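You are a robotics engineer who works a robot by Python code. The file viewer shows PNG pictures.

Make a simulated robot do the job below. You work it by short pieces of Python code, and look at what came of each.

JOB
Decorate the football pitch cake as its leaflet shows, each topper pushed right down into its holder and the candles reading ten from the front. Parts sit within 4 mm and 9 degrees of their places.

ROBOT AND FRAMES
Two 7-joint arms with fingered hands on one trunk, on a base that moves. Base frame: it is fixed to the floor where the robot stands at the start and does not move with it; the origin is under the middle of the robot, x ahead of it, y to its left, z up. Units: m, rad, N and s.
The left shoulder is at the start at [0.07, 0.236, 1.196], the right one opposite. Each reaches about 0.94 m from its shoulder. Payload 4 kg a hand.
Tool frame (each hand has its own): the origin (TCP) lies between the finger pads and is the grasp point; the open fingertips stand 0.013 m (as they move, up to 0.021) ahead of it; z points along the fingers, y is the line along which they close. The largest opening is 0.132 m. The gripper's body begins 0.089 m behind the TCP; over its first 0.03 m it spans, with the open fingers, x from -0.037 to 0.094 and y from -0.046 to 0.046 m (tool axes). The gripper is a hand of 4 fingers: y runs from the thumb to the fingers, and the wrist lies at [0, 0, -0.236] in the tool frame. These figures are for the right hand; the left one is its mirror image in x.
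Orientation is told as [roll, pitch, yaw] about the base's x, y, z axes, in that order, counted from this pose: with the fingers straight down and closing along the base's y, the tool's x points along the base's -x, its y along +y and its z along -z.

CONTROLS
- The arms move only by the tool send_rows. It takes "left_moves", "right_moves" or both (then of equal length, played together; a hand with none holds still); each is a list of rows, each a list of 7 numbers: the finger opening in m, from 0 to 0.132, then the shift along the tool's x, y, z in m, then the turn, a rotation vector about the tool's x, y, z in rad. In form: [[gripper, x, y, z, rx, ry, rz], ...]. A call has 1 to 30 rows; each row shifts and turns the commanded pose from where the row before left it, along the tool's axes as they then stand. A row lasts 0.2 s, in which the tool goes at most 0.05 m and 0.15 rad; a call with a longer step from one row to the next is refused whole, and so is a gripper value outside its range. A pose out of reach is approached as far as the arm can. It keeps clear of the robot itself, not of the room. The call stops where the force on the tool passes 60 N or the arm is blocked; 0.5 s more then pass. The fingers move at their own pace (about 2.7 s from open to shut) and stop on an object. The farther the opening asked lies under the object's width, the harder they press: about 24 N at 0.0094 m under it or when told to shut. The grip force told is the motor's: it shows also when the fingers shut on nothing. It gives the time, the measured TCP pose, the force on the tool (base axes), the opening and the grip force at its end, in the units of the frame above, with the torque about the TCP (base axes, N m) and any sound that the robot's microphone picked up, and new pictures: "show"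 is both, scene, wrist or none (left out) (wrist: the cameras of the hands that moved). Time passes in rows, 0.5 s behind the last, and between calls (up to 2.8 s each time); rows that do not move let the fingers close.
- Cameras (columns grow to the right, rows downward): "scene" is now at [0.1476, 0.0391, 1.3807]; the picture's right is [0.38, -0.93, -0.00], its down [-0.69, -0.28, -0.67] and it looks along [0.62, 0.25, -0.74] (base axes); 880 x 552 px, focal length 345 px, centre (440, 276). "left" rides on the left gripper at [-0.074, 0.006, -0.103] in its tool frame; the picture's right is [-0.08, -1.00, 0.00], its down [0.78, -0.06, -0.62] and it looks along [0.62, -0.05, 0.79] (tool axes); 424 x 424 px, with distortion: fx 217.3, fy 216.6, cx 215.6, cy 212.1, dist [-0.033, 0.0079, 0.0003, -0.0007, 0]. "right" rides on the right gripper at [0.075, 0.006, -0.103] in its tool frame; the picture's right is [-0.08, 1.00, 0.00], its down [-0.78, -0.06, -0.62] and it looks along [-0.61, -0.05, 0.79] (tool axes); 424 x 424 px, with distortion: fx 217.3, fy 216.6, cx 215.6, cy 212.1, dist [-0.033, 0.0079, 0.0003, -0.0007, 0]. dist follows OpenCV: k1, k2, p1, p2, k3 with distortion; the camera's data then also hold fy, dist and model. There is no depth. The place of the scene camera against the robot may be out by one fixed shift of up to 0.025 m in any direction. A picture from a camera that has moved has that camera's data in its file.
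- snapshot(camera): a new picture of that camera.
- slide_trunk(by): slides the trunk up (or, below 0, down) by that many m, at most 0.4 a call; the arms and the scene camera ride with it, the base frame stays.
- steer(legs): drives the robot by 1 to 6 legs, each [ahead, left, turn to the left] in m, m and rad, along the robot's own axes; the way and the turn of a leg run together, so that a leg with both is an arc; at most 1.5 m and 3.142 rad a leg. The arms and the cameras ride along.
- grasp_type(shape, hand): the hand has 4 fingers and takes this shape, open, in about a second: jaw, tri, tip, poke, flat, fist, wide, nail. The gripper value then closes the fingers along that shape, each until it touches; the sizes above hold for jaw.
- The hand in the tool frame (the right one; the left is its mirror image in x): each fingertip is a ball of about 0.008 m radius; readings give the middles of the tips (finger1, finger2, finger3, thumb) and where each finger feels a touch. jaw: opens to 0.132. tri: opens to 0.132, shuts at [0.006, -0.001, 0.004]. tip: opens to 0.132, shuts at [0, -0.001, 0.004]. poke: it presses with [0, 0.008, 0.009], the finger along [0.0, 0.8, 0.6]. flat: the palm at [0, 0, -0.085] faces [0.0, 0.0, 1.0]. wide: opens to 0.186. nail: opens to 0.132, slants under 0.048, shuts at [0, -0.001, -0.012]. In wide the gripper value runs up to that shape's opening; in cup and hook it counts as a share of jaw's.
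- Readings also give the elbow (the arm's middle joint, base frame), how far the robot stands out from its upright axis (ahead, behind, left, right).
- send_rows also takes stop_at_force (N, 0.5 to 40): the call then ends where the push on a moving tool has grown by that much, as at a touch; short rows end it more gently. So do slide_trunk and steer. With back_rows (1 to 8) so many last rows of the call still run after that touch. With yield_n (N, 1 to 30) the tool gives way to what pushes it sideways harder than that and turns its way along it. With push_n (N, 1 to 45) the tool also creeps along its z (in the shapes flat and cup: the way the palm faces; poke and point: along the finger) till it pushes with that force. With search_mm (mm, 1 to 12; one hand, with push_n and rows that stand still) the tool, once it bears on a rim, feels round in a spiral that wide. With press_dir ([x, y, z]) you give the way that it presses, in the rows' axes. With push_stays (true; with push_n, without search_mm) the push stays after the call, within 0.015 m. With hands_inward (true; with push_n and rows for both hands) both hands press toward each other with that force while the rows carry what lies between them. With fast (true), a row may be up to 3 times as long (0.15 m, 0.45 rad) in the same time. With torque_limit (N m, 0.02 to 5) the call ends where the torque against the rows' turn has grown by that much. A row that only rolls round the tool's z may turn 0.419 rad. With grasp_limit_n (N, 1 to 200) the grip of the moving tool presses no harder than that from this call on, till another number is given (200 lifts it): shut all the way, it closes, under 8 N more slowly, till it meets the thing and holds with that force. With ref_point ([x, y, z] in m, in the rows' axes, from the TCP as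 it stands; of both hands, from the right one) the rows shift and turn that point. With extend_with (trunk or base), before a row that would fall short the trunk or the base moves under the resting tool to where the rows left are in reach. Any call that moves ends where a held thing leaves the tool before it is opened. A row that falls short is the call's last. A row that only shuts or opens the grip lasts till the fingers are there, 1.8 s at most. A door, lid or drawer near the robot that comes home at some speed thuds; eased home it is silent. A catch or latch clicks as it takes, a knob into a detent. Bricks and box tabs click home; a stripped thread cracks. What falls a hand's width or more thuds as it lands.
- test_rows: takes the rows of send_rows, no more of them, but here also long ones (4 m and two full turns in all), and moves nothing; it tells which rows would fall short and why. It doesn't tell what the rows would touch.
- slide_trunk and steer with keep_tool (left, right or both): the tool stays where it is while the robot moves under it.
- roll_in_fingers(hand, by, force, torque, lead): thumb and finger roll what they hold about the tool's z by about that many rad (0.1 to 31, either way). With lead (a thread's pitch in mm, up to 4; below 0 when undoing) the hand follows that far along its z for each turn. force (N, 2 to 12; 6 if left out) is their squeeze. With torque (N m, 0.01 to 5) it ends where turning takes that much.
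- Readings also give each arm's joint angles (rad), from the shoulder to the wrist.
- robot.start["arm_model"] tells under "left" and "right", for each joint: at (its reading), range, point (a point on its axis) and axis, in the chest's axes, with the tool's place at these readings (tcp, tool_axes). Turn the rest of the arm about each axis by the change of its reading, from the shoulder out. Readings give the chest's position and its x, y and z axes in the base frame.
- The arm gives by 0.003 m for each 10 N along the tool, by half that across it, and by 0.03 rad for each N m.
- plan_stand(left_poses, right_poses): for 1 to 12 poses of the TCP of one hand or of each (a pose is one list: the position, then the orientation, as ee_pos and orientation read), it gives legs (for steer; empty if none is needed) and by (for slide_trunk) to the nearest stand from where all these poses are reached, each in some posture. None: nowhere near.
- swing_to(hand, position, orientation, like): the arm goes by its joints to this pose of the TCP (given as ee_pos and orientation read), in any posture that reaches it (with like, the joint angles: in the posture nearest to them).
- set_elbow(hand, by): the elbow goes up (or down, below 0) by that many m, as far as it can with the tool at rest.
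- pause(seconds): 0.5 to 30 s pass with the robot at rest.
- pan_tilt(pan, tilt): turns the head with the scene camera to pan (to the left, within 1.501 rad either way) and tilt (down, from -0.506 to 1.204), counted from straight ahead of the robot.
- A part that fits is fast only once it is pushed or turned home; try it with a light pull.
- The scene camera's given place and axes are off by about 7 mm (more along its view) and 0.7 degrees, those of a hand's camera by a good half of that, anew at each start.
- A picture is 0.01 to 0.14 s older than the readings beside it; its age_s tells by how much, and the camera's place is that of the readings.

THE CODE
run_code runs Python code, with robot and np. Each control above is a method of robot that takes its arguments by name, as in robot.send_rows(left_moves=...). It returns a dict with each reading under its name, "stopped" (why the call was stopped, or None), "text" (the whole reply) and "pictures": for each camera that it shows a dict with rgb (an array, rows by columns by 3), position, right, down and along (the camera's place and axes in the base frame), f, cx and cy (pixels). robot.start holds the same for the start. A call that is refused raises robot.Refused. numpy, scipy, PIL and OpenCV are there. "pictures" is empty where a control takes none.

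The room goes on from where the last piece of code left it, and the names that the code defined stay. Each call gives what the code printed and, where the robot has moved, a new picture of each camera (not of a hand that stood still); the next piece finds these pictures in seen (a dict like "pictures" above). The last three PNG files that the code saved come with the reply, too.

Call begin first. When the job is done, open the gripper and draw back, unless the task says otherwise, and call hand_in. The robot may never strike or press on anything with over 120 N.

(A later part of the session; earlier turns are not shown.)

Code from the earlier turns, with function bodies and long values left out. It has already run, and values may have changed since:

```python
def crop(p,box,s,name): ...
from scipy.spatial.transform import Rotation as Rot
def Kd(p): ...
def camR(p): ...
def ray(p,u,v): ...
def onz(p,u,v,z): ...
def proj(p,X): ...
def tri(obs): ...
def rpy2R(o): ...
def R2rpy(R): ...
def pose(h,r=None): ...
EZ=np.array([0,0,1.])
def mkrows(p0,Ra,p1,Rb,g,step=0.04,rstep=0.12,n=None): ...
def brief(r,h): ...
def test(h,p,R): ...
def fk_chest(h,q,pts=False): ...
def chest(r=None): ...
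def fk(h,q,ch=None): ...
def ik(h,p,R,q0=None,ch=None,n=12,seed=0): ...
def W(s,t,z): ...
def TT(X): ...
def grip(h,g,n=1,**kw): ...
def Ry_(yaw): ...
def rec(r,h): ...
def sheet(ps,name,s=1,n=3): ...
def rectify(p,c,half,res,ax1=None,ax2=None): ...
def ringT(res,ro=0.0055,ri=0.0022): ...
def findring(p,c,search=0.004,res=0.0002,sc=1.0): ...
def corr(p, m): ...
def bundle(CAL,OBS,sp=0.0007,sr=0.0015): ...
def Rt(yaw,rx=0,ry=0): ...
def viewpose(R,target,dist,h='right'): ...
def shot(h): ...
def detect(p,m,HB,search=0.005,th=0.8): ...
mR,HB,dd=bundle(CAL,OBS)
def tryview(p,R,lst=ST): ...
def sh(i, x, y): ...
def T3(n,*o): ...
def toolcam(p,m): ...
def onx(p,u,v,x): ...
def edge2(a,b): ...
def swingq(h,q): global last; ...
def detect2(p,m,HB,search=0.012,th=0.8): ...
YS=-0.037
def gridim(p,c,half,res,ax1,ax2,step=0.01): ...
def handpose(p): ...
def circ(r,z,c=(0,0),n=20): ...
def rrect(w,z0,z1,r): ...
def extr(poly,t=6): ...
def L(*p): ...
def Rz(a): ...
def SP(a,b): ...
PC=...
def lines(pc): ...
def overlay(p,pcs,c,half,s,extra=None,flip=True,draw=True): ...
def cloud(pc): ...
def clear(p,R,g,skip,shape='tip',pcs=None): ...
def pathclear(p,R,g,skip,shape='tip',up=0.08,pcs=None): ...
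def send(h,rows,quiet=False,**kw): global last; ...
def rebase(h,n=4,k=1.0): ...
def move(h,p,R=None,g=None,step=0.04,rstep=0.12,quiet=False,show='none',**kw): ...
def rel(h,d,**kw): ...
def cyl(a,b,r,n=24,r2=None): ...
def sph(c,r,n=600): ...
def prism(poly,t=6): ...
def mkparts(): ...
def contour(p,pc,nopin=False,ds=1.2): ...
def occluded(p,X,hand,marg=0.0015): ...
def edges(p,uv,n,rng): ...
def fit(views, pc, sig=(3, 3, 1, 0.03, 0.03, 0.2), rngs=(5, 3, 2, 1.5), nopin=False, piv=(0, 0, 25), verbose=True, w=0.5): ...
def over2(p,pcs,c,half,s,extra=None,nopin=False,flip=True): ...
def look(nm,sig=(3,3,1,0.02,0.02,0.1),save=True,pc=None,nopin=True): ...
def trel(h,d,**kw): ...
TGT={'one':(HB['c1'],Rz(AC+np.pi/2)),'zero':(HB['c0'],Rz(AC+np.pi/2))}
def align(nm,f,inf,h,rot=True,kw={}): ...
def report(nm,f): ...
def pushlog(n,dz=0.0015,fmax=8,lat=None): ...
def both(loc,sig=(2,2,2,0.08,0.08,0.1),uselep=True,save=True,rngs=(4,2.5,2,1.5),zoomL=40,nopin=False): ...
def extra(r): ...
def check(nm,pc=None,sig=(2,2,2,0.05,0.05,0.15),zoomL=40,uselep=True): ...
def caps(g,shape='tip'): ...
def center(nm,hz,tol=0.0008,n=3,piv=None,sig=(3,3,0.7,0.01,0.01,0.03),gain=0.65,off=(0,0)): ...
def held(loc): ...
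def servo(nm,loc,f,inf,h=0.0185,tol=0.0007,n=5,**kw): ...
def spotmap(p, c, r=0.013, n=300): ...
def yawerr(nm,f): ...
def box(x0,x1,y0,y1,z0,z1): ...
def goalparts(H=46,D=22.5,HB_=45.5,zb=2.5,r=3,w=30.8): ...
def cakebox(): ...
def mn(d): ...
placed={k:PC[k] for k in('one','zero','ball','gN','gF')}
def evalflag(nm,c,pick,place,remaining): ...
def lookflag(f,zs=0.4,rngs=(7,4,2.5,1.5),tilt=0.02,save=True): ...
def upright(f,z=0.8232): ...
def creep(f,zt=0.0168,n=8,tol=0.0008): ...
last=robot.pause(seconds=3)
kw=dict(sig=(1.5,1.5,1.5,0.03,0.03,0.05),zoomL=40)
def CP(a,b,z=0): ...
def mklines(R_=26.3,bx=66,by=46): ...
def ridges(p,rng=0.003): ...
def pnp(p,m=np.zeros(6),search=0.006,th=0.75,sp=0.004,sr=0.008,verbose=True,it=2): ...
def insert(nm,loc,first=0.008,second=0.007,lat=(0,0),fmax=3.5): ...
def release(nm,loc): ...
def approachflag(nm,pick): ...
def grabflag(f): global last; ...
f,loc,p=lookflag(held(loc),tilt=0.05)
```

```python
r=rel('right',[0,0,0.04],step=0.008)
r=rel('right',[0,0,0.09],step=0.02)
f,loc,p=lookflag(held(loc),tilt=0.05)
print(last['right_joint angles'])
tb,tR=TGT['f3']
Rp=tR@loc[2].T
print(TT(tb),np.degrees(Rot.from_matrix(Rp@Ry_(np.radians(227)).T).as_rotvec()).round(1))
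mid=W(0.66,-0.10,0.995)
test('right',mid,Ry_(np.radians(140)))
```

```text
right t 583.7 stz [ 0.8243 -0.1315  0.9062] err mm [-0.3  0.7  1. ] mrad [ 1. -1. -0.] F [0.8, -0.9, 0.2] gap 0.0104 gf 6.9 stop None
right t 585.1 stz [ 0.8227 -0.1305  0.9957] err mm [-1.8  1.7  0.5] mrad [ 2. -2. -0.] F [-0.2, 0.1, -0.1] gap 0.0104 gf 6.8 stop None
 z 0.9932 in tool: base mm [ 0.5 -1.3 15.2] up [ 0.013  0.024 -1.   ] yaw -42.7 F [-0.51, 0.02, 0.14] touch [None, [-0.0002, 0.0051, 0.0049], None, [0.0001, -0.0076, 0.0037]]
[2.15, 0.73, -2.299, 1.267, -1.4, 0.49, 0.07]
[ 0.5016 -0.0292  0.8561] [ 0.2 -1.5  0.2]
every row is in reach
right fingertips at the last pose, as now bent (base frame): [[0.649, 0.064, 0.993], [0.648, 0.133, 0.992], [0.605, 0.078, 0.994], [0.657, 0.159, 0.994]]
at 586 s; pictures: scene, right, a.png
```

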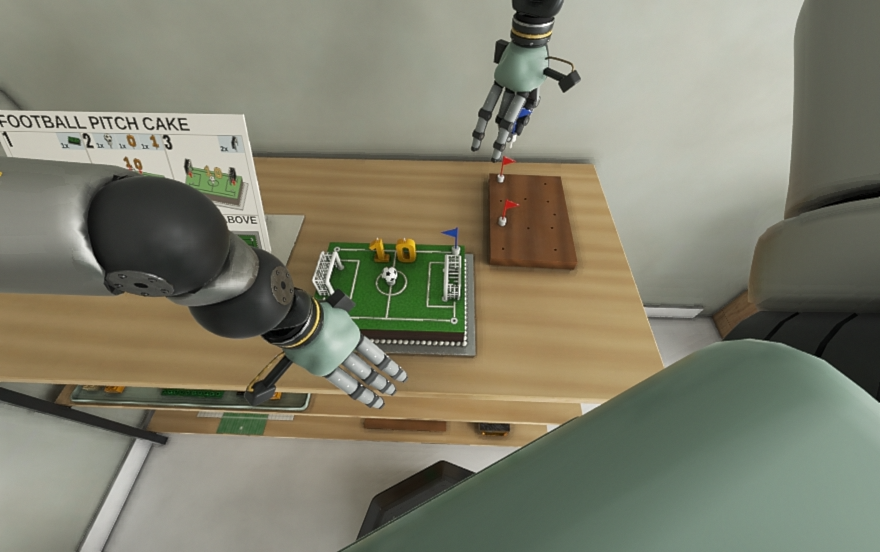

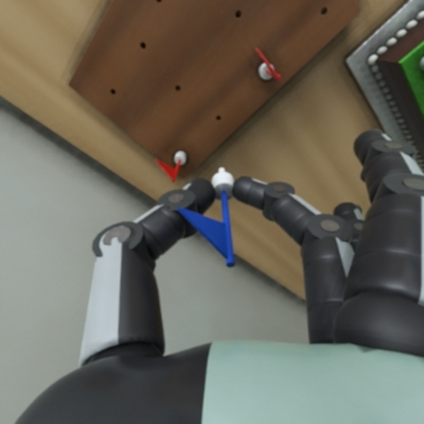

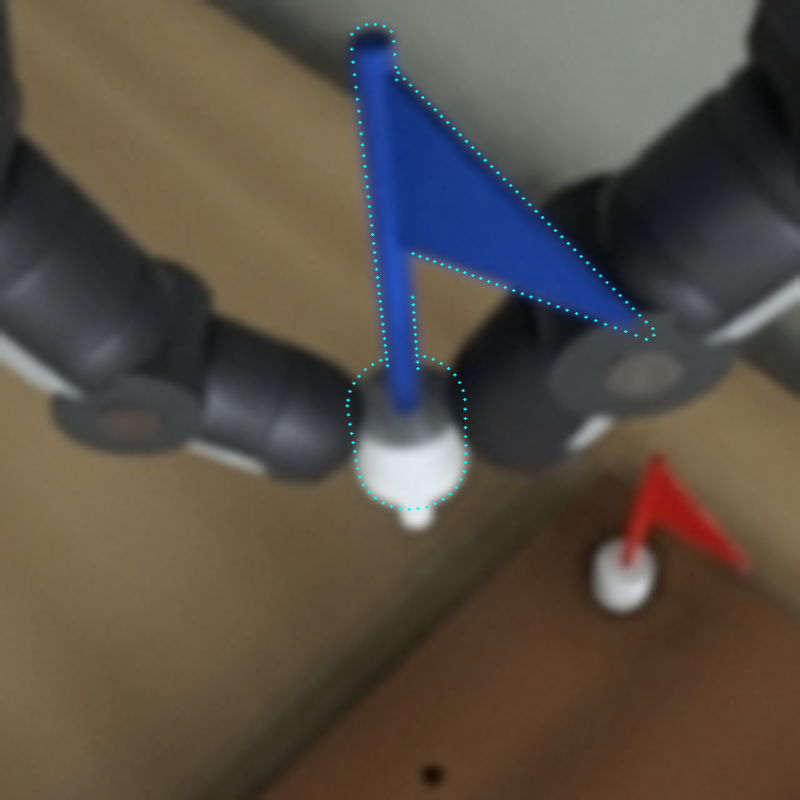

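```python
loc[1]=np.array([0.0002,-0.0010,0.0174])
r=move('right',mid,Ry_(np.radians(140)),step=0.02,rstep=0.1)
print(last['right_joint angles'])
test('right',W(0.502,-0.029,0.99),Ry_(np.radians(227)))
```

```text
right t 589.4 stz [ 0.657  -0.1014  0.9952] err mm [-3.  -1.4  0.2] mrad [ 6. -5. -2.] F [1.2, 0.3, -0.9] gap 0.0104 gf 7.0 stop None
[2.423, 0.895, -2.33, 2.028, -1.306, 0.414, -0.967]
every row is in reach
right fingertips at the last pose, as now bent (base frame): [[0.56, 0.149, 0.985], [0.49, 0.152, 0.984], [0.543, 0.106, 0.986], [0.465, 0.162, 0.986]]
at 589 s; pictures: scene, right
```

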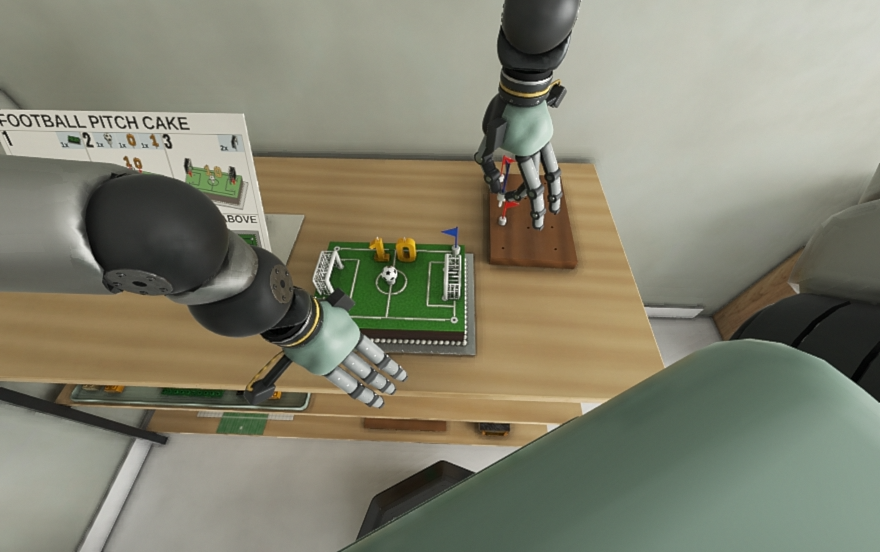

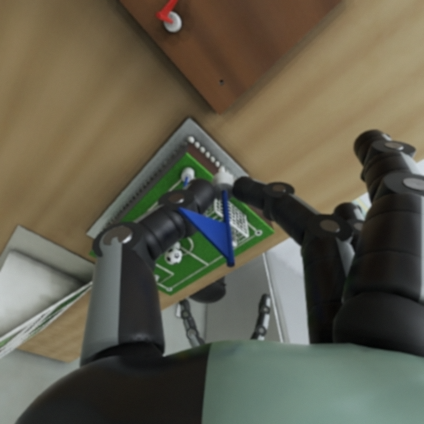

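```python
r=move('right',W(0.502,-0.029,0.99),Ry_(np.radians(227)),step=0.02,rstep=0.1)
print(last['right_joint angles'])
r=move('right',HB['NR']+0.085*EZ,step=0.01,stop_at_force=4)
rebase('right',2)
f,loc,inf=both(loc,**kw);report('f3',f)
pcs={k:v for k,v in PC.items() if k!='f3'}
print(pathclear(HB['NR']+0.017*EZ,inf['R'],0.024,[],pcs=pcs,up=0.075))
```

```text
right t 593.1 stz [ 0.5004 -0.029   0.9899] err mm [-1.6  0.  -0.1] mrad [-1. -5.  2.] F [-0.4, -0.8, -1.0] gap 0.0099 gf 6.7 stop None
[2.431, 0.691, -2.143, 2.44, -1.105, 0.422, -1.824]
right t 595.4 stz [ 0.5005 -0.0302  0.9408] err mm [-1.1 -1.  -0.3] mrad [-1. -4.  0.] F [0.4, -0.6, -0.6] gap 0.0099 gf 7.0 stop None
flag n [207, 58] medres [0.12, 0.31] shift [-0.3  -0.97 -1.02] rot deg [-0.  -1.  -0.3] sd [0.09 0.09 0.13] [0.1 0.1 0.3] bias [-0.42 -0.29]
 hand vis-read [-0.2  1.3  0.6]  in tool: base [-0.4 -0.2 18.4] up [ 0.001  0.01  -1.   ] yaw -42.4
 >> tip-hole [-1.9  0.5 50.9] base-hole [-1.8  0.4 66.9] rot err deg [ 0.5  0.2 -0.4]
{'gN': 8.6}
at 596 s; pictures: scene, right, a.png, b.png
```

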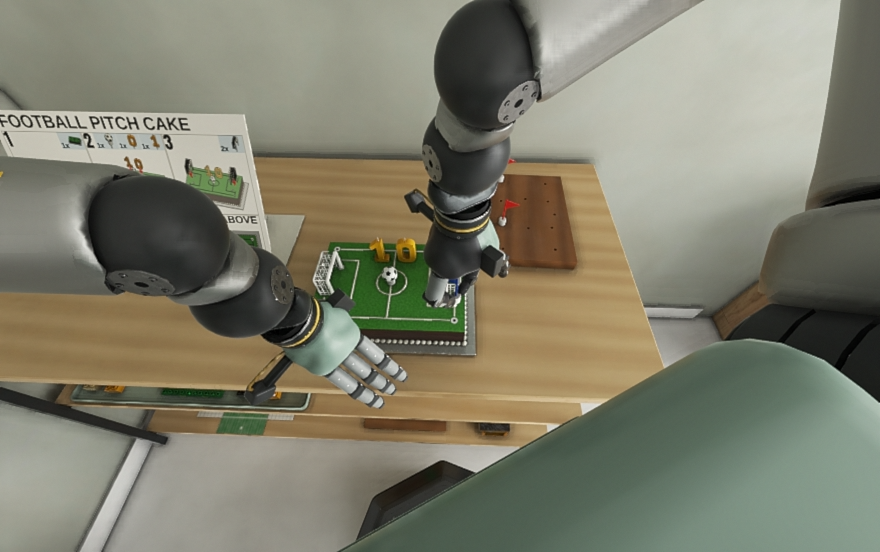

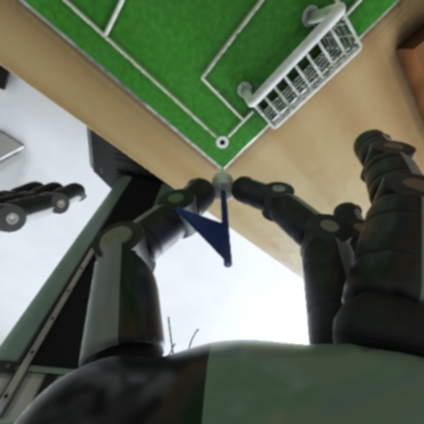

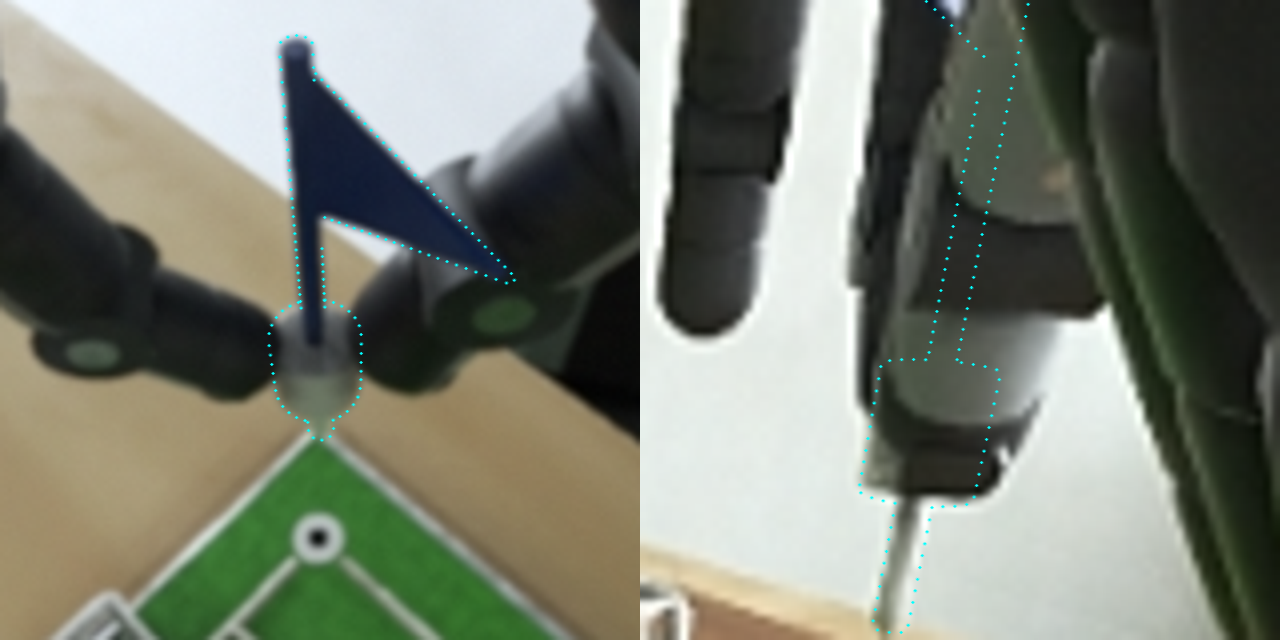

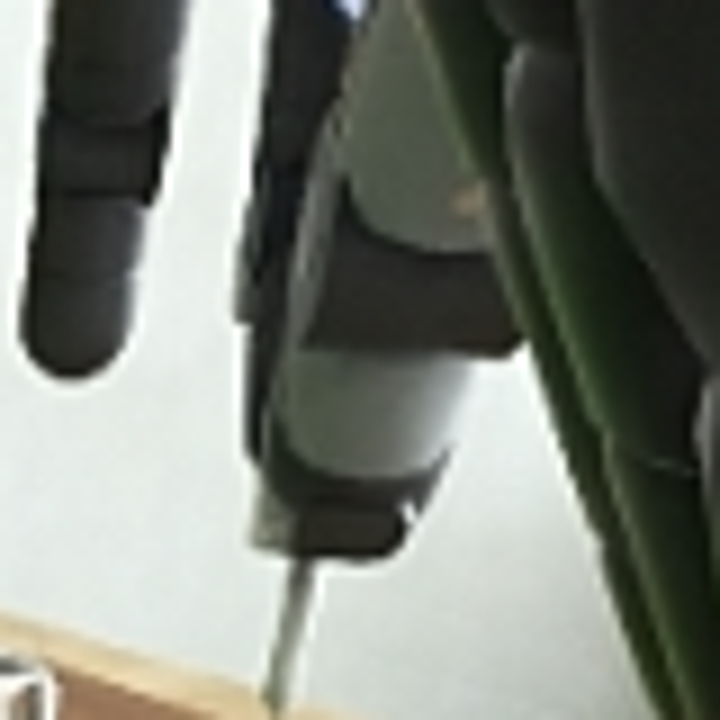

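```python
r=rel('right',W(0.0012,-0.0003,-0.035),step=0.006,stop_at_force=3)
rebase('right',2)
f,loc,inf=both(loc,**kw);report('f3',f)
align('f3',f,inf,0.023,rot=False)
f,loc,inf=both(loc,**kw);report('f3',f)
f,loc,inf=servo('f3',loc,f,inf,h=0.0185,**kw)
```

```text
right t 597.7 stz [ 0.5017 -0.0285  0.9075] err mm [0.3 1.4 1.6] mrad [-0.  1. -1.] F [0.4, -0.2, 0.0] gap 0.0099 gf 7.0 stop None
flag n [214, 54] medres [0.09, 0.37] shift [-0.07 -0.09 -0.52] rot deg [ 0.4 -0.4 -0.1] sd [0.08 0.08 0.11] [0.1 0.1 0.3] bias [-0.37 -0.33]
 hand vis-read [ 0.4 -0.2 -0.7]  in tool: base [-0.3 -0.2 18.9] up [-0.009  0.009 -1.   ] yaw -42.2
 >> tip-hole [ 0.3  0.7 15.9] base-hole [ 0.3  0.5 31.9] rot err deg [ 0.8 -0.2 -0.5]
 move by [-0.3 -0.7 -8.9] rot deg [0. 0. 0.]
right t 599.0 stz [ 0.5011 -0.0285  0.897 ] err mm [-0.3  1.7 -0.8] mrad [ 0. -0. -0.] F [-0.3, 0.2, -0.7] gap 0.0099 gf 6.8 stop None
flag n [206, 55] medres [0.09, 0.3] shift [0.14 0.14 0.26] rot deg [-0.   0.1 -0.1] sd [0.08 0.08 0.12] [0.1 0.1 0.3] bias [-0.39 -0.5 ]
 hand vis-read [ 0.7 -1.3  0.8]  in tool: base [-0.1 -0.2 18.7] up [-0.008  0.01  -1.   ] yaw -42.2
 >> tip-hole [ 0.2 -0.3  7.3] base-hole [ 0.2 -0.6 23.3] rot err deg [ 0.9 -0.1 -0.6]
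flag n [213, 54] medres [0.1, 0.3] shift [0.1  0.11 0.22] rot deg [-0.1  0.1 -0.1] sd [0.08 0.08 0.12] [0.1 0.1 0.3] bias [-0.39 -0.47]
 hand vis-read [-0.4  1.5  0.6]  in tool: base [-0.  -0.2 18.5] up [-0.006  0.01  -1.   ] yaw -42.1
 >> tip-hole [-0.5 -0.5  3.2] base-hole [-0.5 -0.8 19.2] rot err deg [ 0.9 -0.2 -0.6]
flag n [208, 51] medres [0.1, 0.4] shift [-0.09 -0.07 -0.02] rot deg [-0.1  0.1  0.1] sd [0.09 0.09 0.13] [0.1 0.1 0.3] bias [-0.4  -0.47]
 hand vis-read [-0.1  0.5 -0.6]  in tool: base [-0.2 -0.2 18.5] up [-0.003  0.01  -1.   ] yaw -42.3
 >> tip-hole [-0.5  0.2  2.4] base-hole [-0.5 -0.  18.4] rot err deg [ 0.8 -0.  -0.5]
at 602 s; pictures: scene, right, a.png, b.png
```

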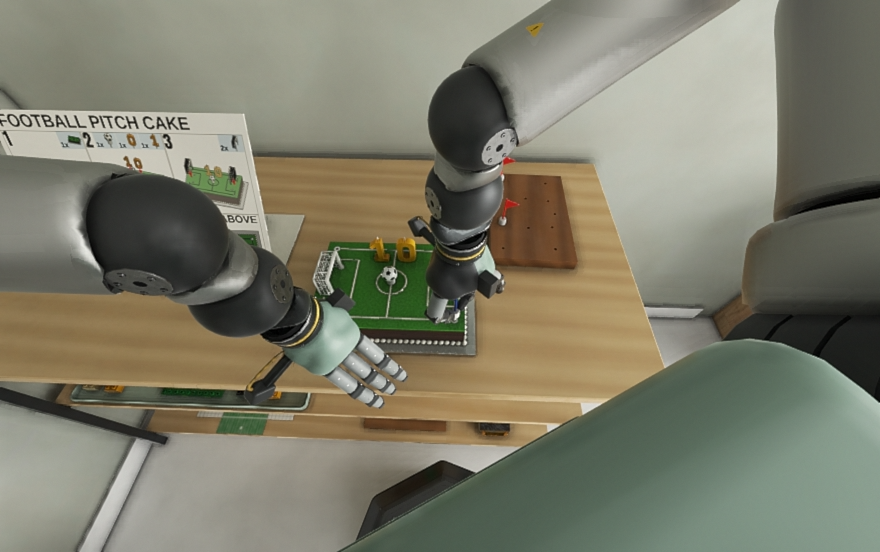

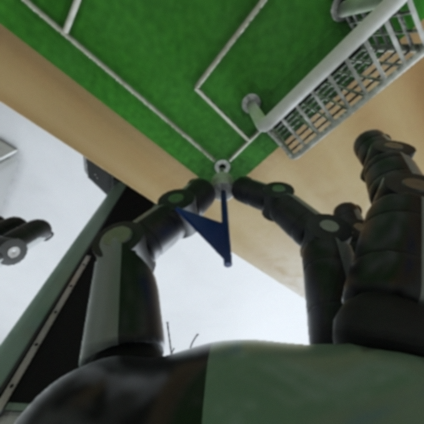

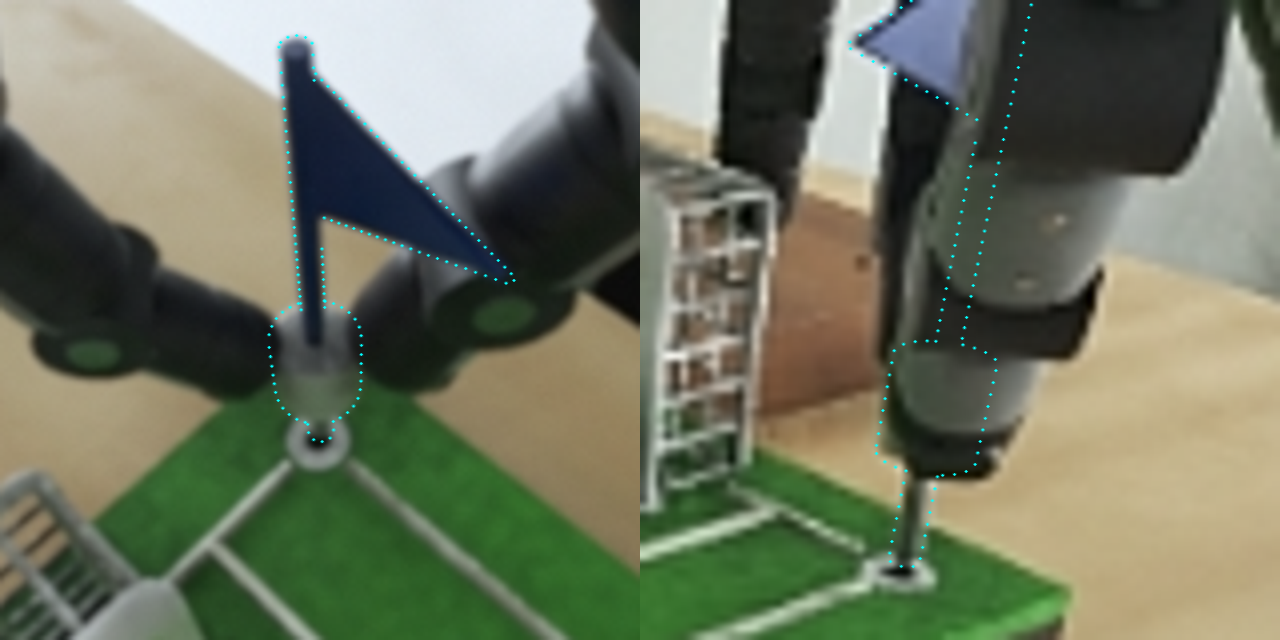

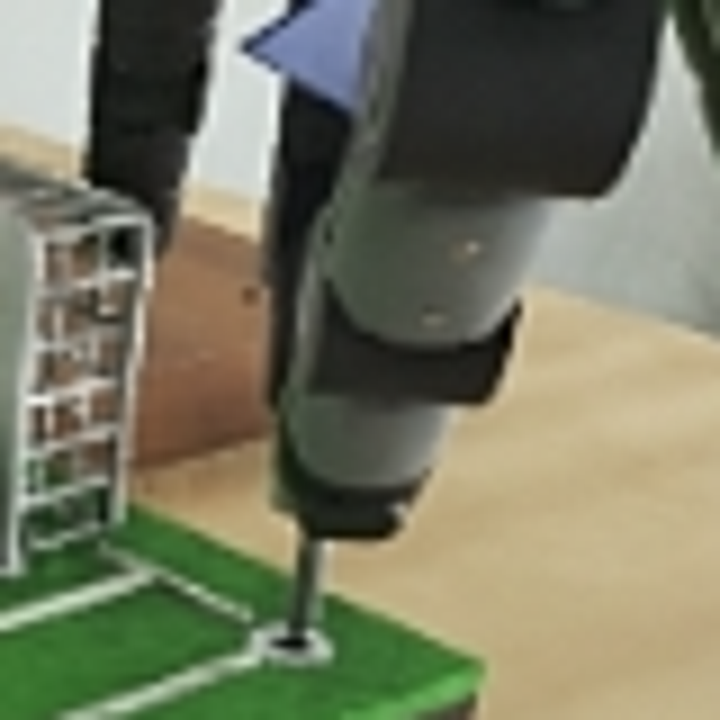

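```python
f,loc,inf=insert('f3',loc,lat=(0.0005,0))
```

```text
right t 604.5 stz [ 0.5018 -0.0315  0.8832] err mm [-0.3 -1.9 -2.2] mrad [ 0. -0. -0.] F [0.1, 0.6, 0.2] gap 0.0099 gf 6.6 stop None
flag n [212, 29] medres [0.1, 0.27] shift [ 0.11  0.13 -0.93] rot deg [ 2.1 -1.8 -0.9] sd [0.09 0.09 0.13] [0.2 0.1 0.3] bias [-0.38 -0.07]
 hand vis-read [0.2 1.2 1.5]  in tool: base [ 1.2 -0.3 19.4] up [-0.051  0.011 -0.999] yaw -41.4
 >> tip-hole [ 1.2  0.8 -6.7] base-hole [0.7 0.  9.3] rot err deg [ 2.7 -1.8 -1.4]
[-0.01, -0.29, 0.18] [None, [0.0005, 0.0065, 0.0052], None, [-0.0002, -0.0081, 0.0041]]
right t 606.8 stz [ 0.5022 -0.0299  0.878 ] err mm [ 0.4 -0.2 -0.4] mrad [ 0. -0. -0.] F [0.0, 0.1, 1.4] gap 0.0096 gf 6.8 stop None
 cmd z 0.8773 z 0.8748 F [ 0.5  0.1 -0.1] gf 6.8 None []
 cmd z 0.8762 z 0.8752 F [0.  0.1 0. ] gf 7.7 None []
 cmd z 0.8751 z 0.8754 F [0.1 0.3 0.3] gf 7.1 None []
 cmd z 0.8740 z 0.8737 F [-0.  -0.1 -0.1] gf 7.1 None []
 cmd z 0.8729 z 0.8727 F [-0.2 -0.1  1.4] gf 6.8 None []
 cmd z 0.8718 z 0.8723 F [0.  0.2 3.8] gf 7.7 None []
[None, [-0.0004, 0.0058, 0.0048], None, [-0.0003, -0.0083, 0.0034]]
flag n [215, 23] medres [0.13, 0.4] shift [-0.57 -0.42  0.9 ] rot deg [-2.4  1.6  1.4] sd [0.1  0.1  0.15] [0.2 0.1 0.3] bias [-0.26 -0.16]
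 hand vis-read [-0.1  0.9  0.6]  in tool: base [-0.8 -0.2 18.5] up [-0.001  0.005 -1.   ] yaw -42.7
 >> tip-hole [ -0.1  -0.4 -17.7] base-hole [-0.1 -0.5 -1.7] rot err deg [ 0.4 -0.2 -0. ]
at 615 s; pictures: scene, right, a.png, b.png
```

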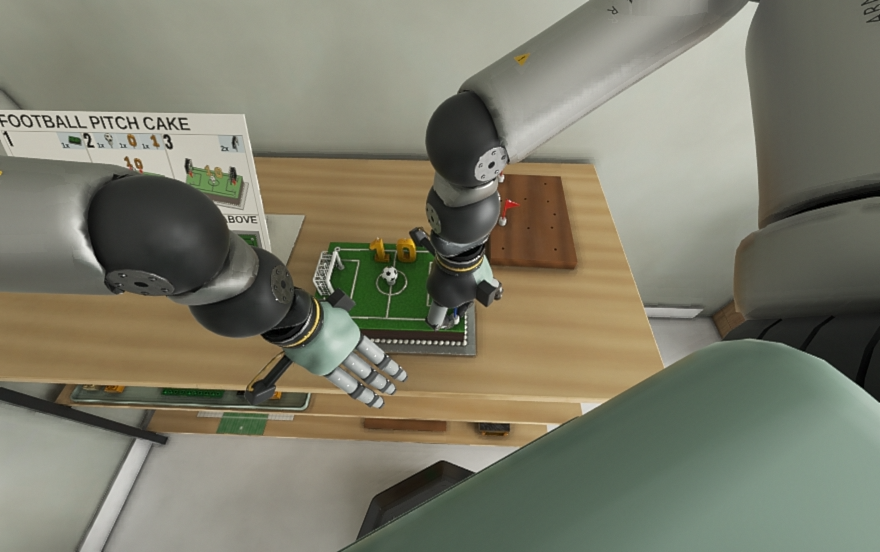

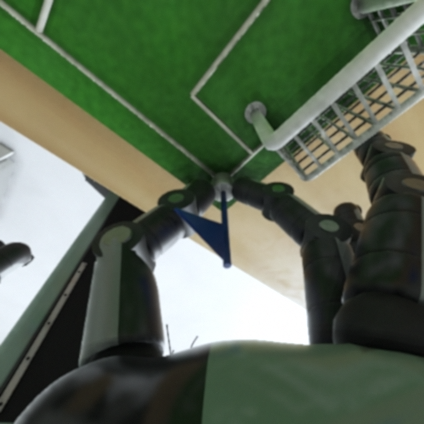

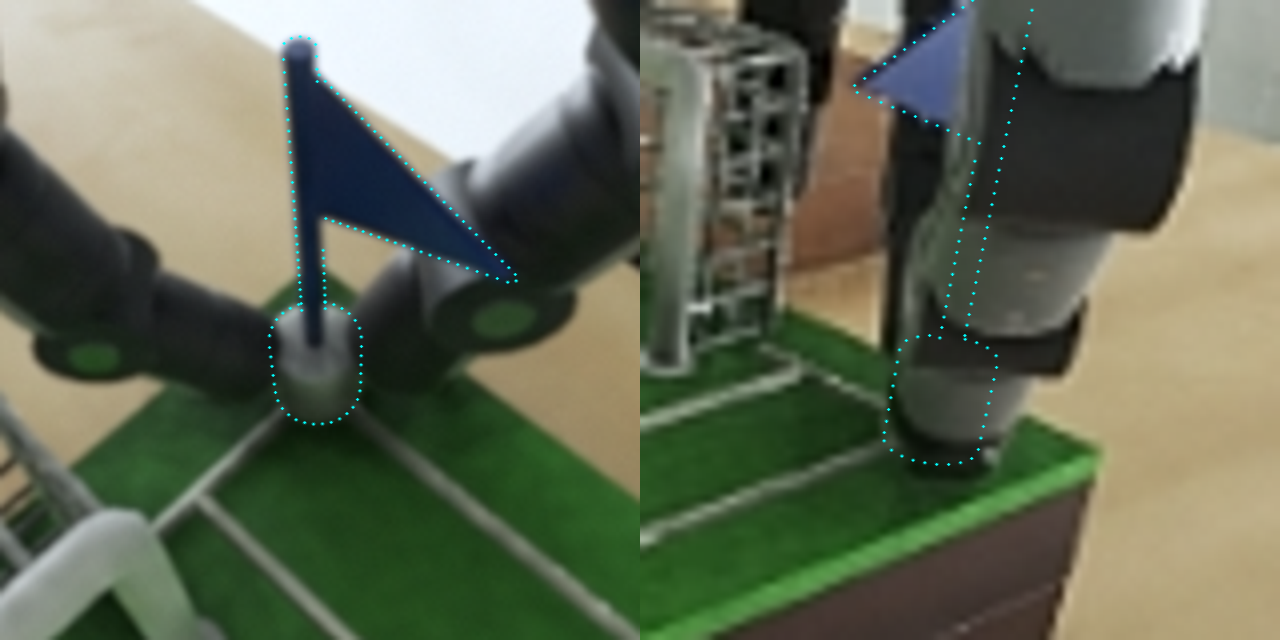

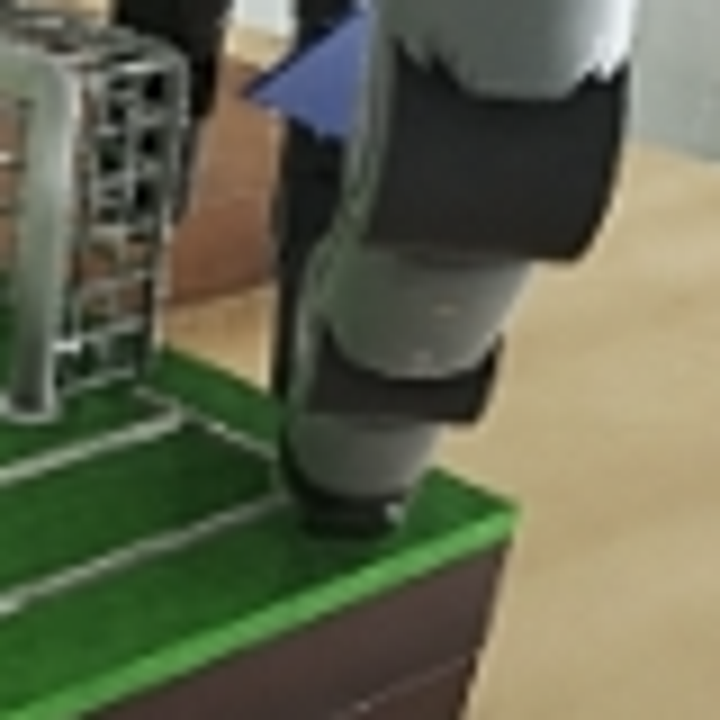

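```python
f=release('f3',loc);placed['f3']=PC['f3']
r=rel('right',[0,0,0.04],step=0.01)
```

```text
cmd z 0.8729 z 0.8727 F [-0.3  0.1  1.4] gf 6.7 None []
 cmd z 0.8740 z 0.8730 F [-0.1  0.2  1.4] gf 7.2 None []
 cmd z 0.8751 z 0.8736 F [-0.4 -0.2  0. ] gf 7.0 None []
right t 619.5 stz [ 0.5009 -0.0296  0.8736] err mm [-0.9  0.1 -1.5] mrad [ 0. -0. -0.] F [-0.4, -0.1, 0.0] gap 0.0224 gf 0.2 stop None
flag n [245, 25] medres [0.13, 0.23] shift [ 0.06  0.01 -1.52] rot deg [-0.3 -0.1 -0.1] sd [0.09 0.09 0.14] [0.2 0.1 0.3] bias [-0.27 -0.24]
 hand vis-read [ 1.  -0.2  0.9]  in tool: base [-0.8 -0.1 20. ] up [ 0.002  0.    -1.   ] yaw -42.6
 >> tip-hole [ -0.1  -1.1 -17.6] base-hole [-0.2 -1.1 -1.6] rot err deg [ 0.1 -0.3 -0.1]
{'gN': 9.8, 'self': 4.5}
right t 622.4 stz [ 0.5004 -0.0301  0.8937] err mm [-1.4 -0.5 -1.4] mrad [ 1. -1. -0.] F [-1.3, -0.9, -0.4] gap 0.0225 gf 0.1 stop None
right t 624.7 stz [ 0.5015 -0.032   0.9543] err mm [-0.3 -2.3 -0.8] mrad [ 1. -1. -0.] F [0.7, -0.4, 0.8] gap 0.0225 gf 0.1 stop None
flag n [122, 138] medres [0.19, 0.19] shift [0.41 0.77 0.51] rot deg [-0.7  0.4  0.1] sd [0.07 0.08 0.1 ] [0.2 0.1 0.3] bias [-0.15 -0.17]
 >> tip-hole [ -0.   -0.8 -17.1] base-hole [ 0.  -0.6 -1.1] rot err deg [-0.6  0.2 -0. ]
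right t 626.7 stz [ 0.4992 -0.0306  0.9933] err mm [-2.5 -0.9 -1.8] mrad [ 1. -1. -0.] F [-0.7, -0.1, 0.7] gap 0.0225 gf 0.0 stop None
at 627 s; pictures: scene, right, a.png
```

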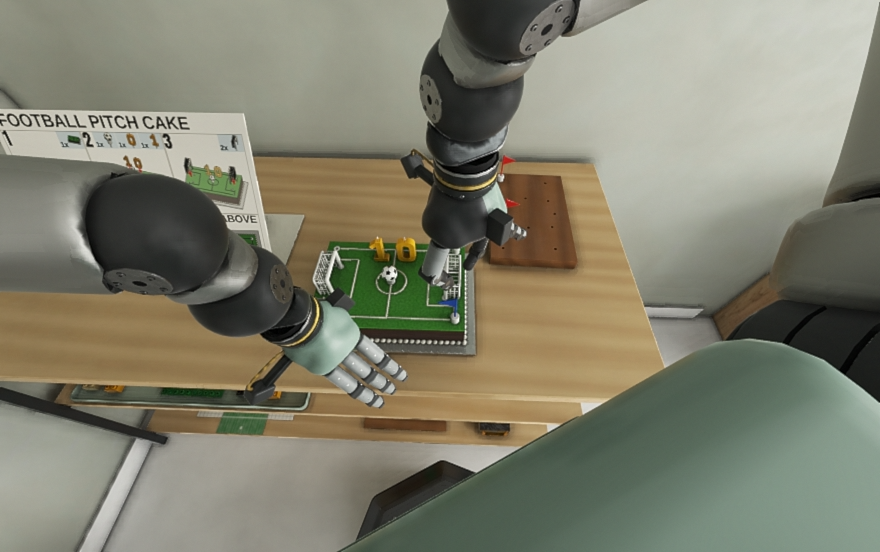

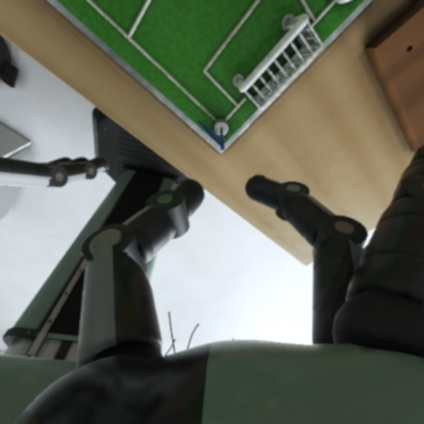

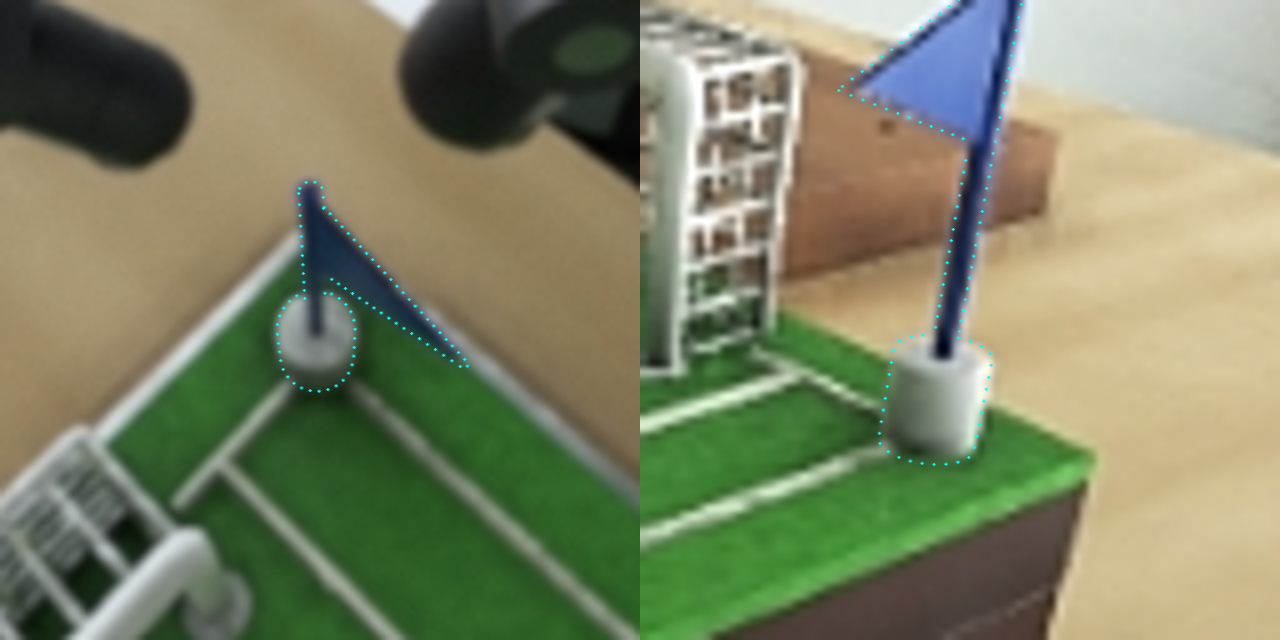

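```python
print(list(placed),list(PC))
for a in (215,222,228,235,-55,-50,-45,-40,-35):
    evalflag('f2','FL',a,a,['f2','f4'])
for a in (40,45,50,130,135,140):
    evalflag('f4','NL',a,a,['f4'])
```

```text
['one', 'zero', 'ball', 'gN', 'gF', 'f1', 'f3'] ['f1', 'f2', 'f3', 'f4', 'one', 'zero', 'ball', 'gN', 'gF']
f2 FL 215 215 {'self': 2.0} {'self': 2.1} [array([ 1.6 , -1.2 , -2.57]), array([ 1.33, -1.1 , -2.04])]
f2 FL 222 222 {'self': 4.0} {'self': 4.1, 'gF': 14.9} [array([ 1.6 , -1.19, -2.69]), array([ 1.33, -1.09, -2.15])]
f2 FL 228 228 {'self': 5.5} {'gF': 11.5, 'self': 5.5} [array([ 1.6 , -1.18, -2.79]), array([ 1.33, -1.08, -2.25])]
f2 FL 235 235 {'self': 7.0} {'gF': 7.2, 'self': 7.0} [array([ 1.61, -1.16, -2.91]), array([ 1.33, -1.07, -2.37])]
f2 FL -55 -55 {'self': 7.0} {'gF': -1.9, 'self': 6.9} [array([ 1.59, -1.24,  2.12]), array([ 1.29, -1.21,  2.61])]
f2 FL -50 -50 {'self': 5.8} {'gF': 1.5, 'self': 5.8} [array([ 1.59, -1.24,  2.03]), array([ 1.3 , -1.2 ,  2.53])]
f2 FL -45 -45 {'self': 4.6} {'gF': 5.0, 'self': 4.5} [array([ 1.59, -1.24,  1.95]), array([ 1.3 , -1.19,  2.45])]
f2 FL -40 -40 {'self': 3.2} {'gF': 8.4, 'self': 3.2} [array([ 1.59, -1.24,  1.86]), array([ 1.3 , -1.18,  2.37])]
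f2 FL -35 -35 {'self': 1.7} {'gF': 11.8, 'self': 1.7} [array([ 1.59, -1.24,  1.77]), array([ 1.31, -1.17,  2.29])]
f4 NL 40 40 {'self': 3.2} {'gF': 8.3, 'self': 3.2} [array([ 0.67, -1.22,  0.02]), array([ 1.74, -1.08,  1.44])]
f4 NL 45 45 {'self': 4.6} {'gF': 4.9, 'self': 4.6} [array([ 0.67, -1.22, -0.07]), array([ 1.74, -1.08,  1.35])]
f4 NL 50 50 {'self': 5.8} {'gF': 1.4, 'self': 5.9} [array([ 0.67, -1.22, -0.15]), array([ 1.74, -1.08,  1.26])]
f4 NL 130 130 {'self': 5.9} {'gF': 9.5, 'self': 5.9} [array([ 0.68, -1.22, -1.54]), array([ 1.74, -1.07, -0.13])]
f4 NL 135 135 {'self': 4.8} {'gF': 12.5, 'self': 4.7} [array([ 0.68, -1.21, -1.63]), array([ 1.74, -1.07, -0.22])]
f4 NL 140 140 {'self': 3.5} {'self': 3.4} [array([ 0.68, -1.21, -1.71]), array([ 1.74, -1.07, -0.31])]
at 627 s; pictures: none, as the robot has not moved
```

```python
print([TT(np.array(x)).round(3) for x in last['left_fingertips']], last['left_shape'])
tl,Rl=pose('left');lt=[Rl.T@(np.array(x)-tl) for x in last['left_fingertips']]
Rn=Rt(2.6,0,0.25);pn=W(0.41,0.265,0.893)
print([TT(pn+Rn@x).round(3) for x in lt])
test('right',PC['f2'][1]+0.17*EZ,Ry_(YS+np.radians(228)))
print(last['right_joint angles'])
```

```text
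[array([0.005, 0.077, 0.005]), array([0.027, 0.069, 0.005]), array([0.048, 0.06 , 0.005]), array([-0.027, -0.071,  0.004])] jaw
[array([0.006, 0.151, 0.007]), array([0.029, 0.147, 0.007]), array([0.051, 0.141, 0.007]), array([ 0.001, -0.001,  0.007])]
every row is in reach
right fingertips at the last pose, as now bent (base frame): [[0.852, 0.136, 1.005], [0.769, 0.147, 0.988], [0.835, 0.094, 1.005], [0.73, 0.163, 0.99]]
[2.342, 0.74, -2.011, 2.438, -1.218, 0.431, -1.833]
at 627 s; pictures: scene
```

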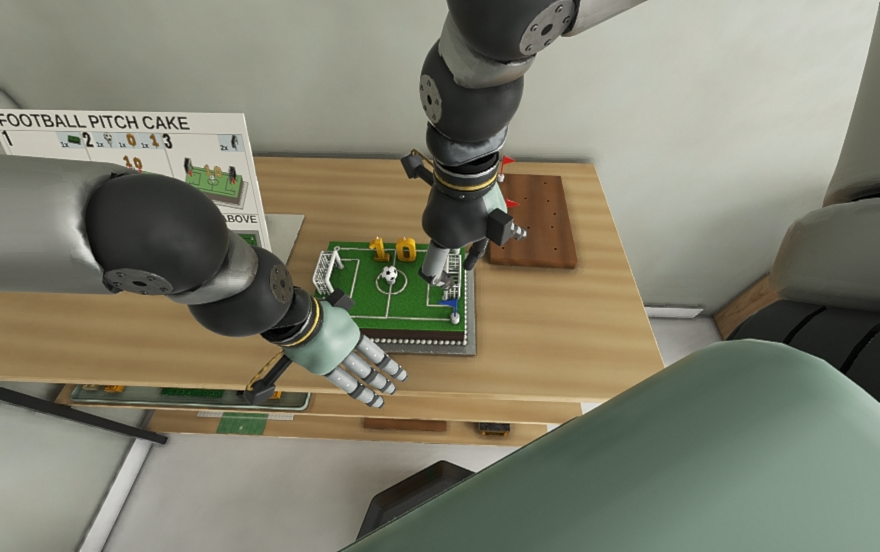

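```python
lt=[np.array(x) for x in last['left_fingertips']]
print([TT(tl+Rl@x).round(3) for x in lt]);print([TT(pn+Rn@x).round(3) for x in lt])
print('cam now',TT(tl+Rl@np.array([-0.074,0.006,-0.103])).round(3),'cam new',TT(pn+Rn@np.array([-0.074,0.006,-0.103])).round(3))
print(TT(PC['gF'][1]),TT(HB['FL']))
```

```text
[array([0.361, 0.074, 0.879]), array([0.378, 0.058, 0.885]), array([0.396, 0.044, 0.891]), array([0.478, 0.17 , 0.886])]
[array([0.354, 0.213, 0.883]), array([0.373, 0.2  , 0.889]), array([0.393, 0.19 , 0.894]), array([0.451, 0.329, 0.889])]
cam now [0.35  0.174 0.971] cam new [0.324 0.31  0.974]
[0.5727 0.1786 0.8523] [0.6465 0.1946 0.8561]
at 627 s; pictures: none, as the robot has not moved
```

```python
r=move('left',pn,Rn,step=0.02,stop_at_force=5)
r=move('right',PC['f2'][1]+0.175*EZ,Ry_(YS+np.radians(228)),step=0.03)
print(last['right_joint angles'])
out=approachflag('f2',228)
print(type(out),len(out))
```

```text
left t 633.8 stz [0.4111 0.2633 0.8908] err mm [ 1.1 -1.7 -2.2] mrad [ 7.  5. -8.] F [0.6, 0.3, -0.2] gap 0.132 gf 0.2 stop None
right t 636.4 stz [ 0.7519 -0.1302  0.9961] err mm [-1.7 -0.5 -1.9] mrad [7. 0. 5.] F [-0.6, -0.1, 0.1] gap 0.0225 gf 0.0 stop None
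[2.293, 0.867, -2.313, 1.641, -1.379, 0.429, -2.82]
right t 637.1 stz [ 0.7541 -0.1307  0.9809] err mm [ 0.4 -1.  -2.1] mrad [7. 0. 7.] F [-0.1, 0.0, -0.7] gap 0.0225 gf 0.0 stop None
right t 638.8 stz [ 0.7528 -0.13    0.9149] err mm [-0.8 -0.3 -2.1] mrad [ 6. -3.  5.] F [0.2, 0.4, 0.7] gap 0.0225 gf 0.0 stop None
[2.155, 0.888, -2.349, 1.672, -1.222, 0.319, -2.766] 0.0225
 z 0.9148 in tool: base mm [-0.3  0.6 91.8] up [ 0.036  0.007 -0.999] yaw 139.4 F [0.01, -0.23, -0.07] touch None
right t 640.1 stz [ 0.7533 -0.1294  0.9124] err mm [-0.3  1.3  1.5] mrad [-0. -2. -1.] F [-0.5, 0.2, -0.4] gap 0.0225 gf 0.1 stop None
right t 643.8 stz [ 0.7532 -0.1293  0.8479] err mm [-0.5  0.9  0.8] mrad [-0. -2. -1.] F [-0.6, -1.2, 0.4] gap 0.0225 gf 0.1 stop None
 z 0.8479 in tool: base mm [-0.4  0.8 25.1] up [ 0.022  0.001 -1.   ] yaw 139.2 F [-0.14, -0.17, 0.21] touch None
right t 646.0 stz [ 0.7527 -0.1299  0.8419] err mm [-1.2  0.8  0.9] mrad [-0. -2. -1.] F [-0.3, 0.3, -0.1] gap 0.0225 gf 0.2 stop None
 z 0.8420 in tool: base mm [ 2.  -0.1 19.1] up [ 0.03  -0.002 -1.   ] yaw 139.0 F [0.14, 0.09, -0.02] touch None
 z 0.8419 in tool: base mm [-0.6 -1.9 19. ] up [ 0.035 -0.001 -0.999] yaw 139.1 F [-0.1, -0.11, 0.3] touch None
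 z 0.8401 in tool: base mm [-1.4  0.7 17.1] up [ 0.032 -0.002 -0.999] yaw 139.1 F [0.46, -0.01, -0.06] touch None
 z 0.8398 in tool: base mm [ 3.2 -0.2 17. ] up [ 0.036 -0.002 -0.999] yaw 139.0 F [0.45, 0.08, -0.13] touch None
 z 0.8391 in tool: base mm [ 0.2 -0.6 16.2] up [ 0.03  -0.001 -1.   ] yaw 139.3 F [0.39, -0.04, -0.06] touch None
<class 'tuple'> 3
at 652 s; pictures: scene, right, left, a.png
```

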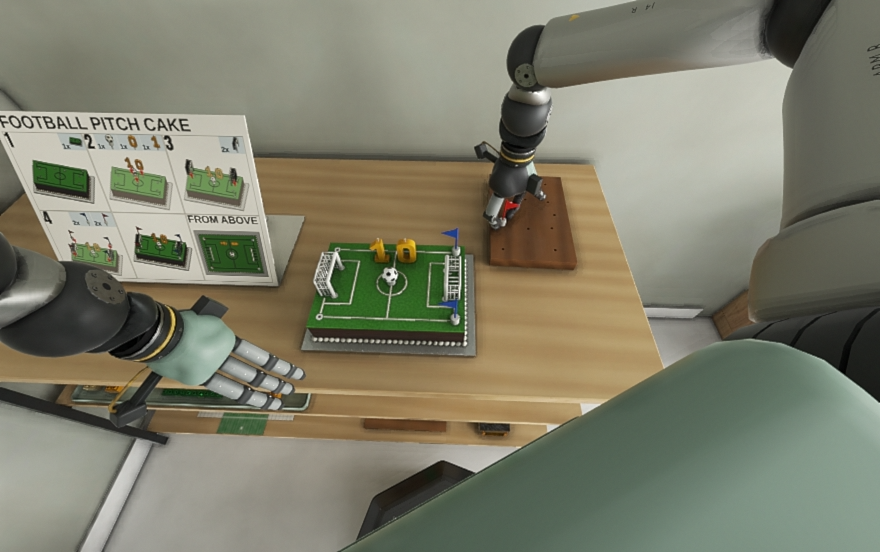

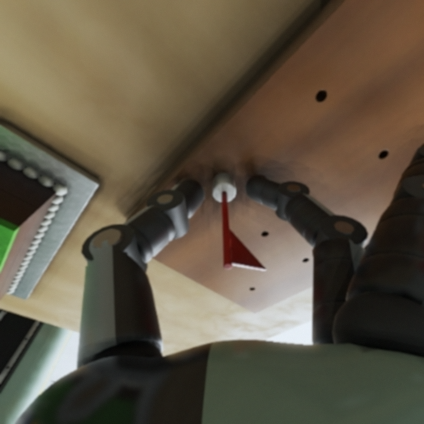

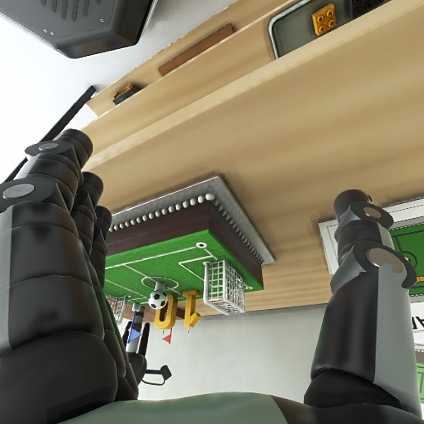

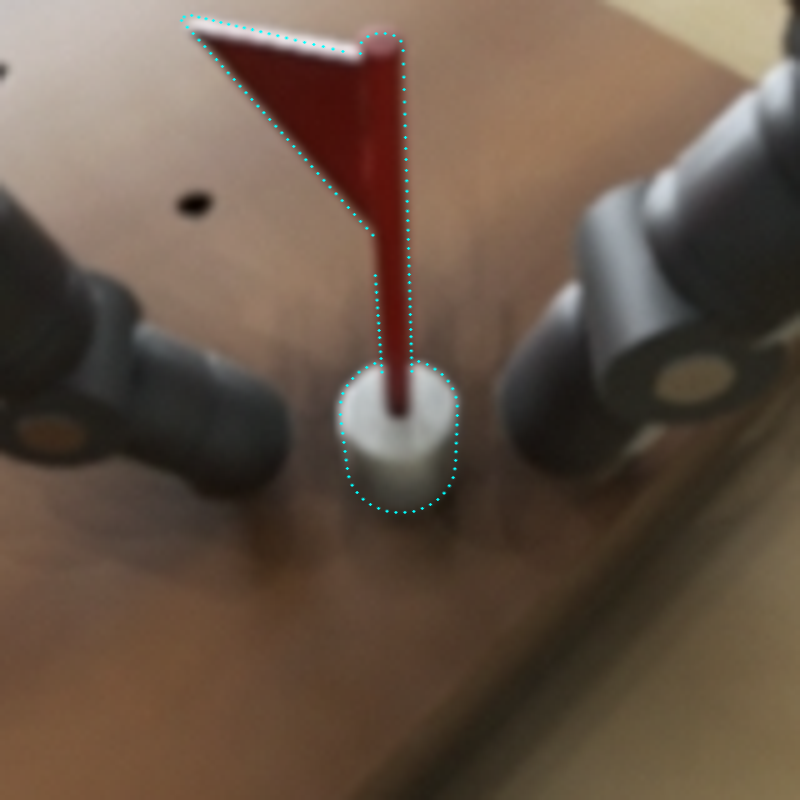

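```python
f,loc,p=out
rel('right',[0,0,0.0011],step=0.002)
f,loc,p=lookflag(f)
if abs(loc[1][0])<0.0013 and abs(loc[1][1])<0.0015:
    f,loc,p=grabflag(f)
```

```text
right t 652.4 stz [ 0.7543 -0.1301  0.8403] err mm [ 0.1 -0.8  0.7] mrad [ 0. -2.  1.] F [-0.2, 0.4, -0.2] gap 0.0225 gf 0.1 stop None
 z 0.8403 in tool: base mm [ 0.5 -0.8 17.5] up [ 0.024 -0.003 -1.   ] yaw 139.0 F [-0.01, 0.21, -0.13] touch None
right t 654.4 stz [ 0.7542 -0.13    0.8402] err mm [ 0.  -0.8  0.6] mrad [ 0. -2.  1.] F [1.1, -1.0, -0.1] gap 0.0086 gf 6.9 stop None
right t 655.7 stz [ 0.7543 -0.1301  0.8402] err mm [ 0.1 -0.8  0.6] mrad [ 0. -2.  1.] F [0.5, -0.1, 0.0] gap 0.0085 gf 6.9 stop None
[[0.0229, 0.0814, 0.0032], [0.0001, 0.0117, 0.0054], [-0.0229, 0.0858, -0.0003], [-0.0003, -0.0145, 0.0044]]
 z 0.8402 in tool: base mm [ 0.1 -0.7 17.8] up [ 0.011  0.014 -1.   ] yaw 138.1 F [-0.22, 0.03, 0.03] touch [None, [0.0, 0.0065, 0.004], None, [-0.0004, -0.007, 0.0041]]
right t 657.8 stz [ 0.7554 -0.1292  0.8486] err mm [1.2 0.  1. ] mrad [ 0. -2.  1.] F [0.1, -0.8, -0.1] gap 0.0086 gf 7.4 stop None
 z 0.8485 in tool: base mm [-0.3 -2.1 17.9] up [ 0.041  0.007 -0.999] yaw 138.0 F [0.15, -0.08, -0.53] touch [None, [-0.0001, 0.0064, 0.0047], None, [-0.0003, -0.0071, 0.0038]]
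 z 0.8484 in tool: base mm [-0.4 -2.2 18. ] up [ 0.042  0.008 -0.999] yaw 137.9 F [0.06, -0.3, -0.11] touch [None, [0.0004, 0.0075, 0.0047], None, [0.0002, -0.007, 0.0046]]
at 661 s; pictures: scene, right, a.png
```

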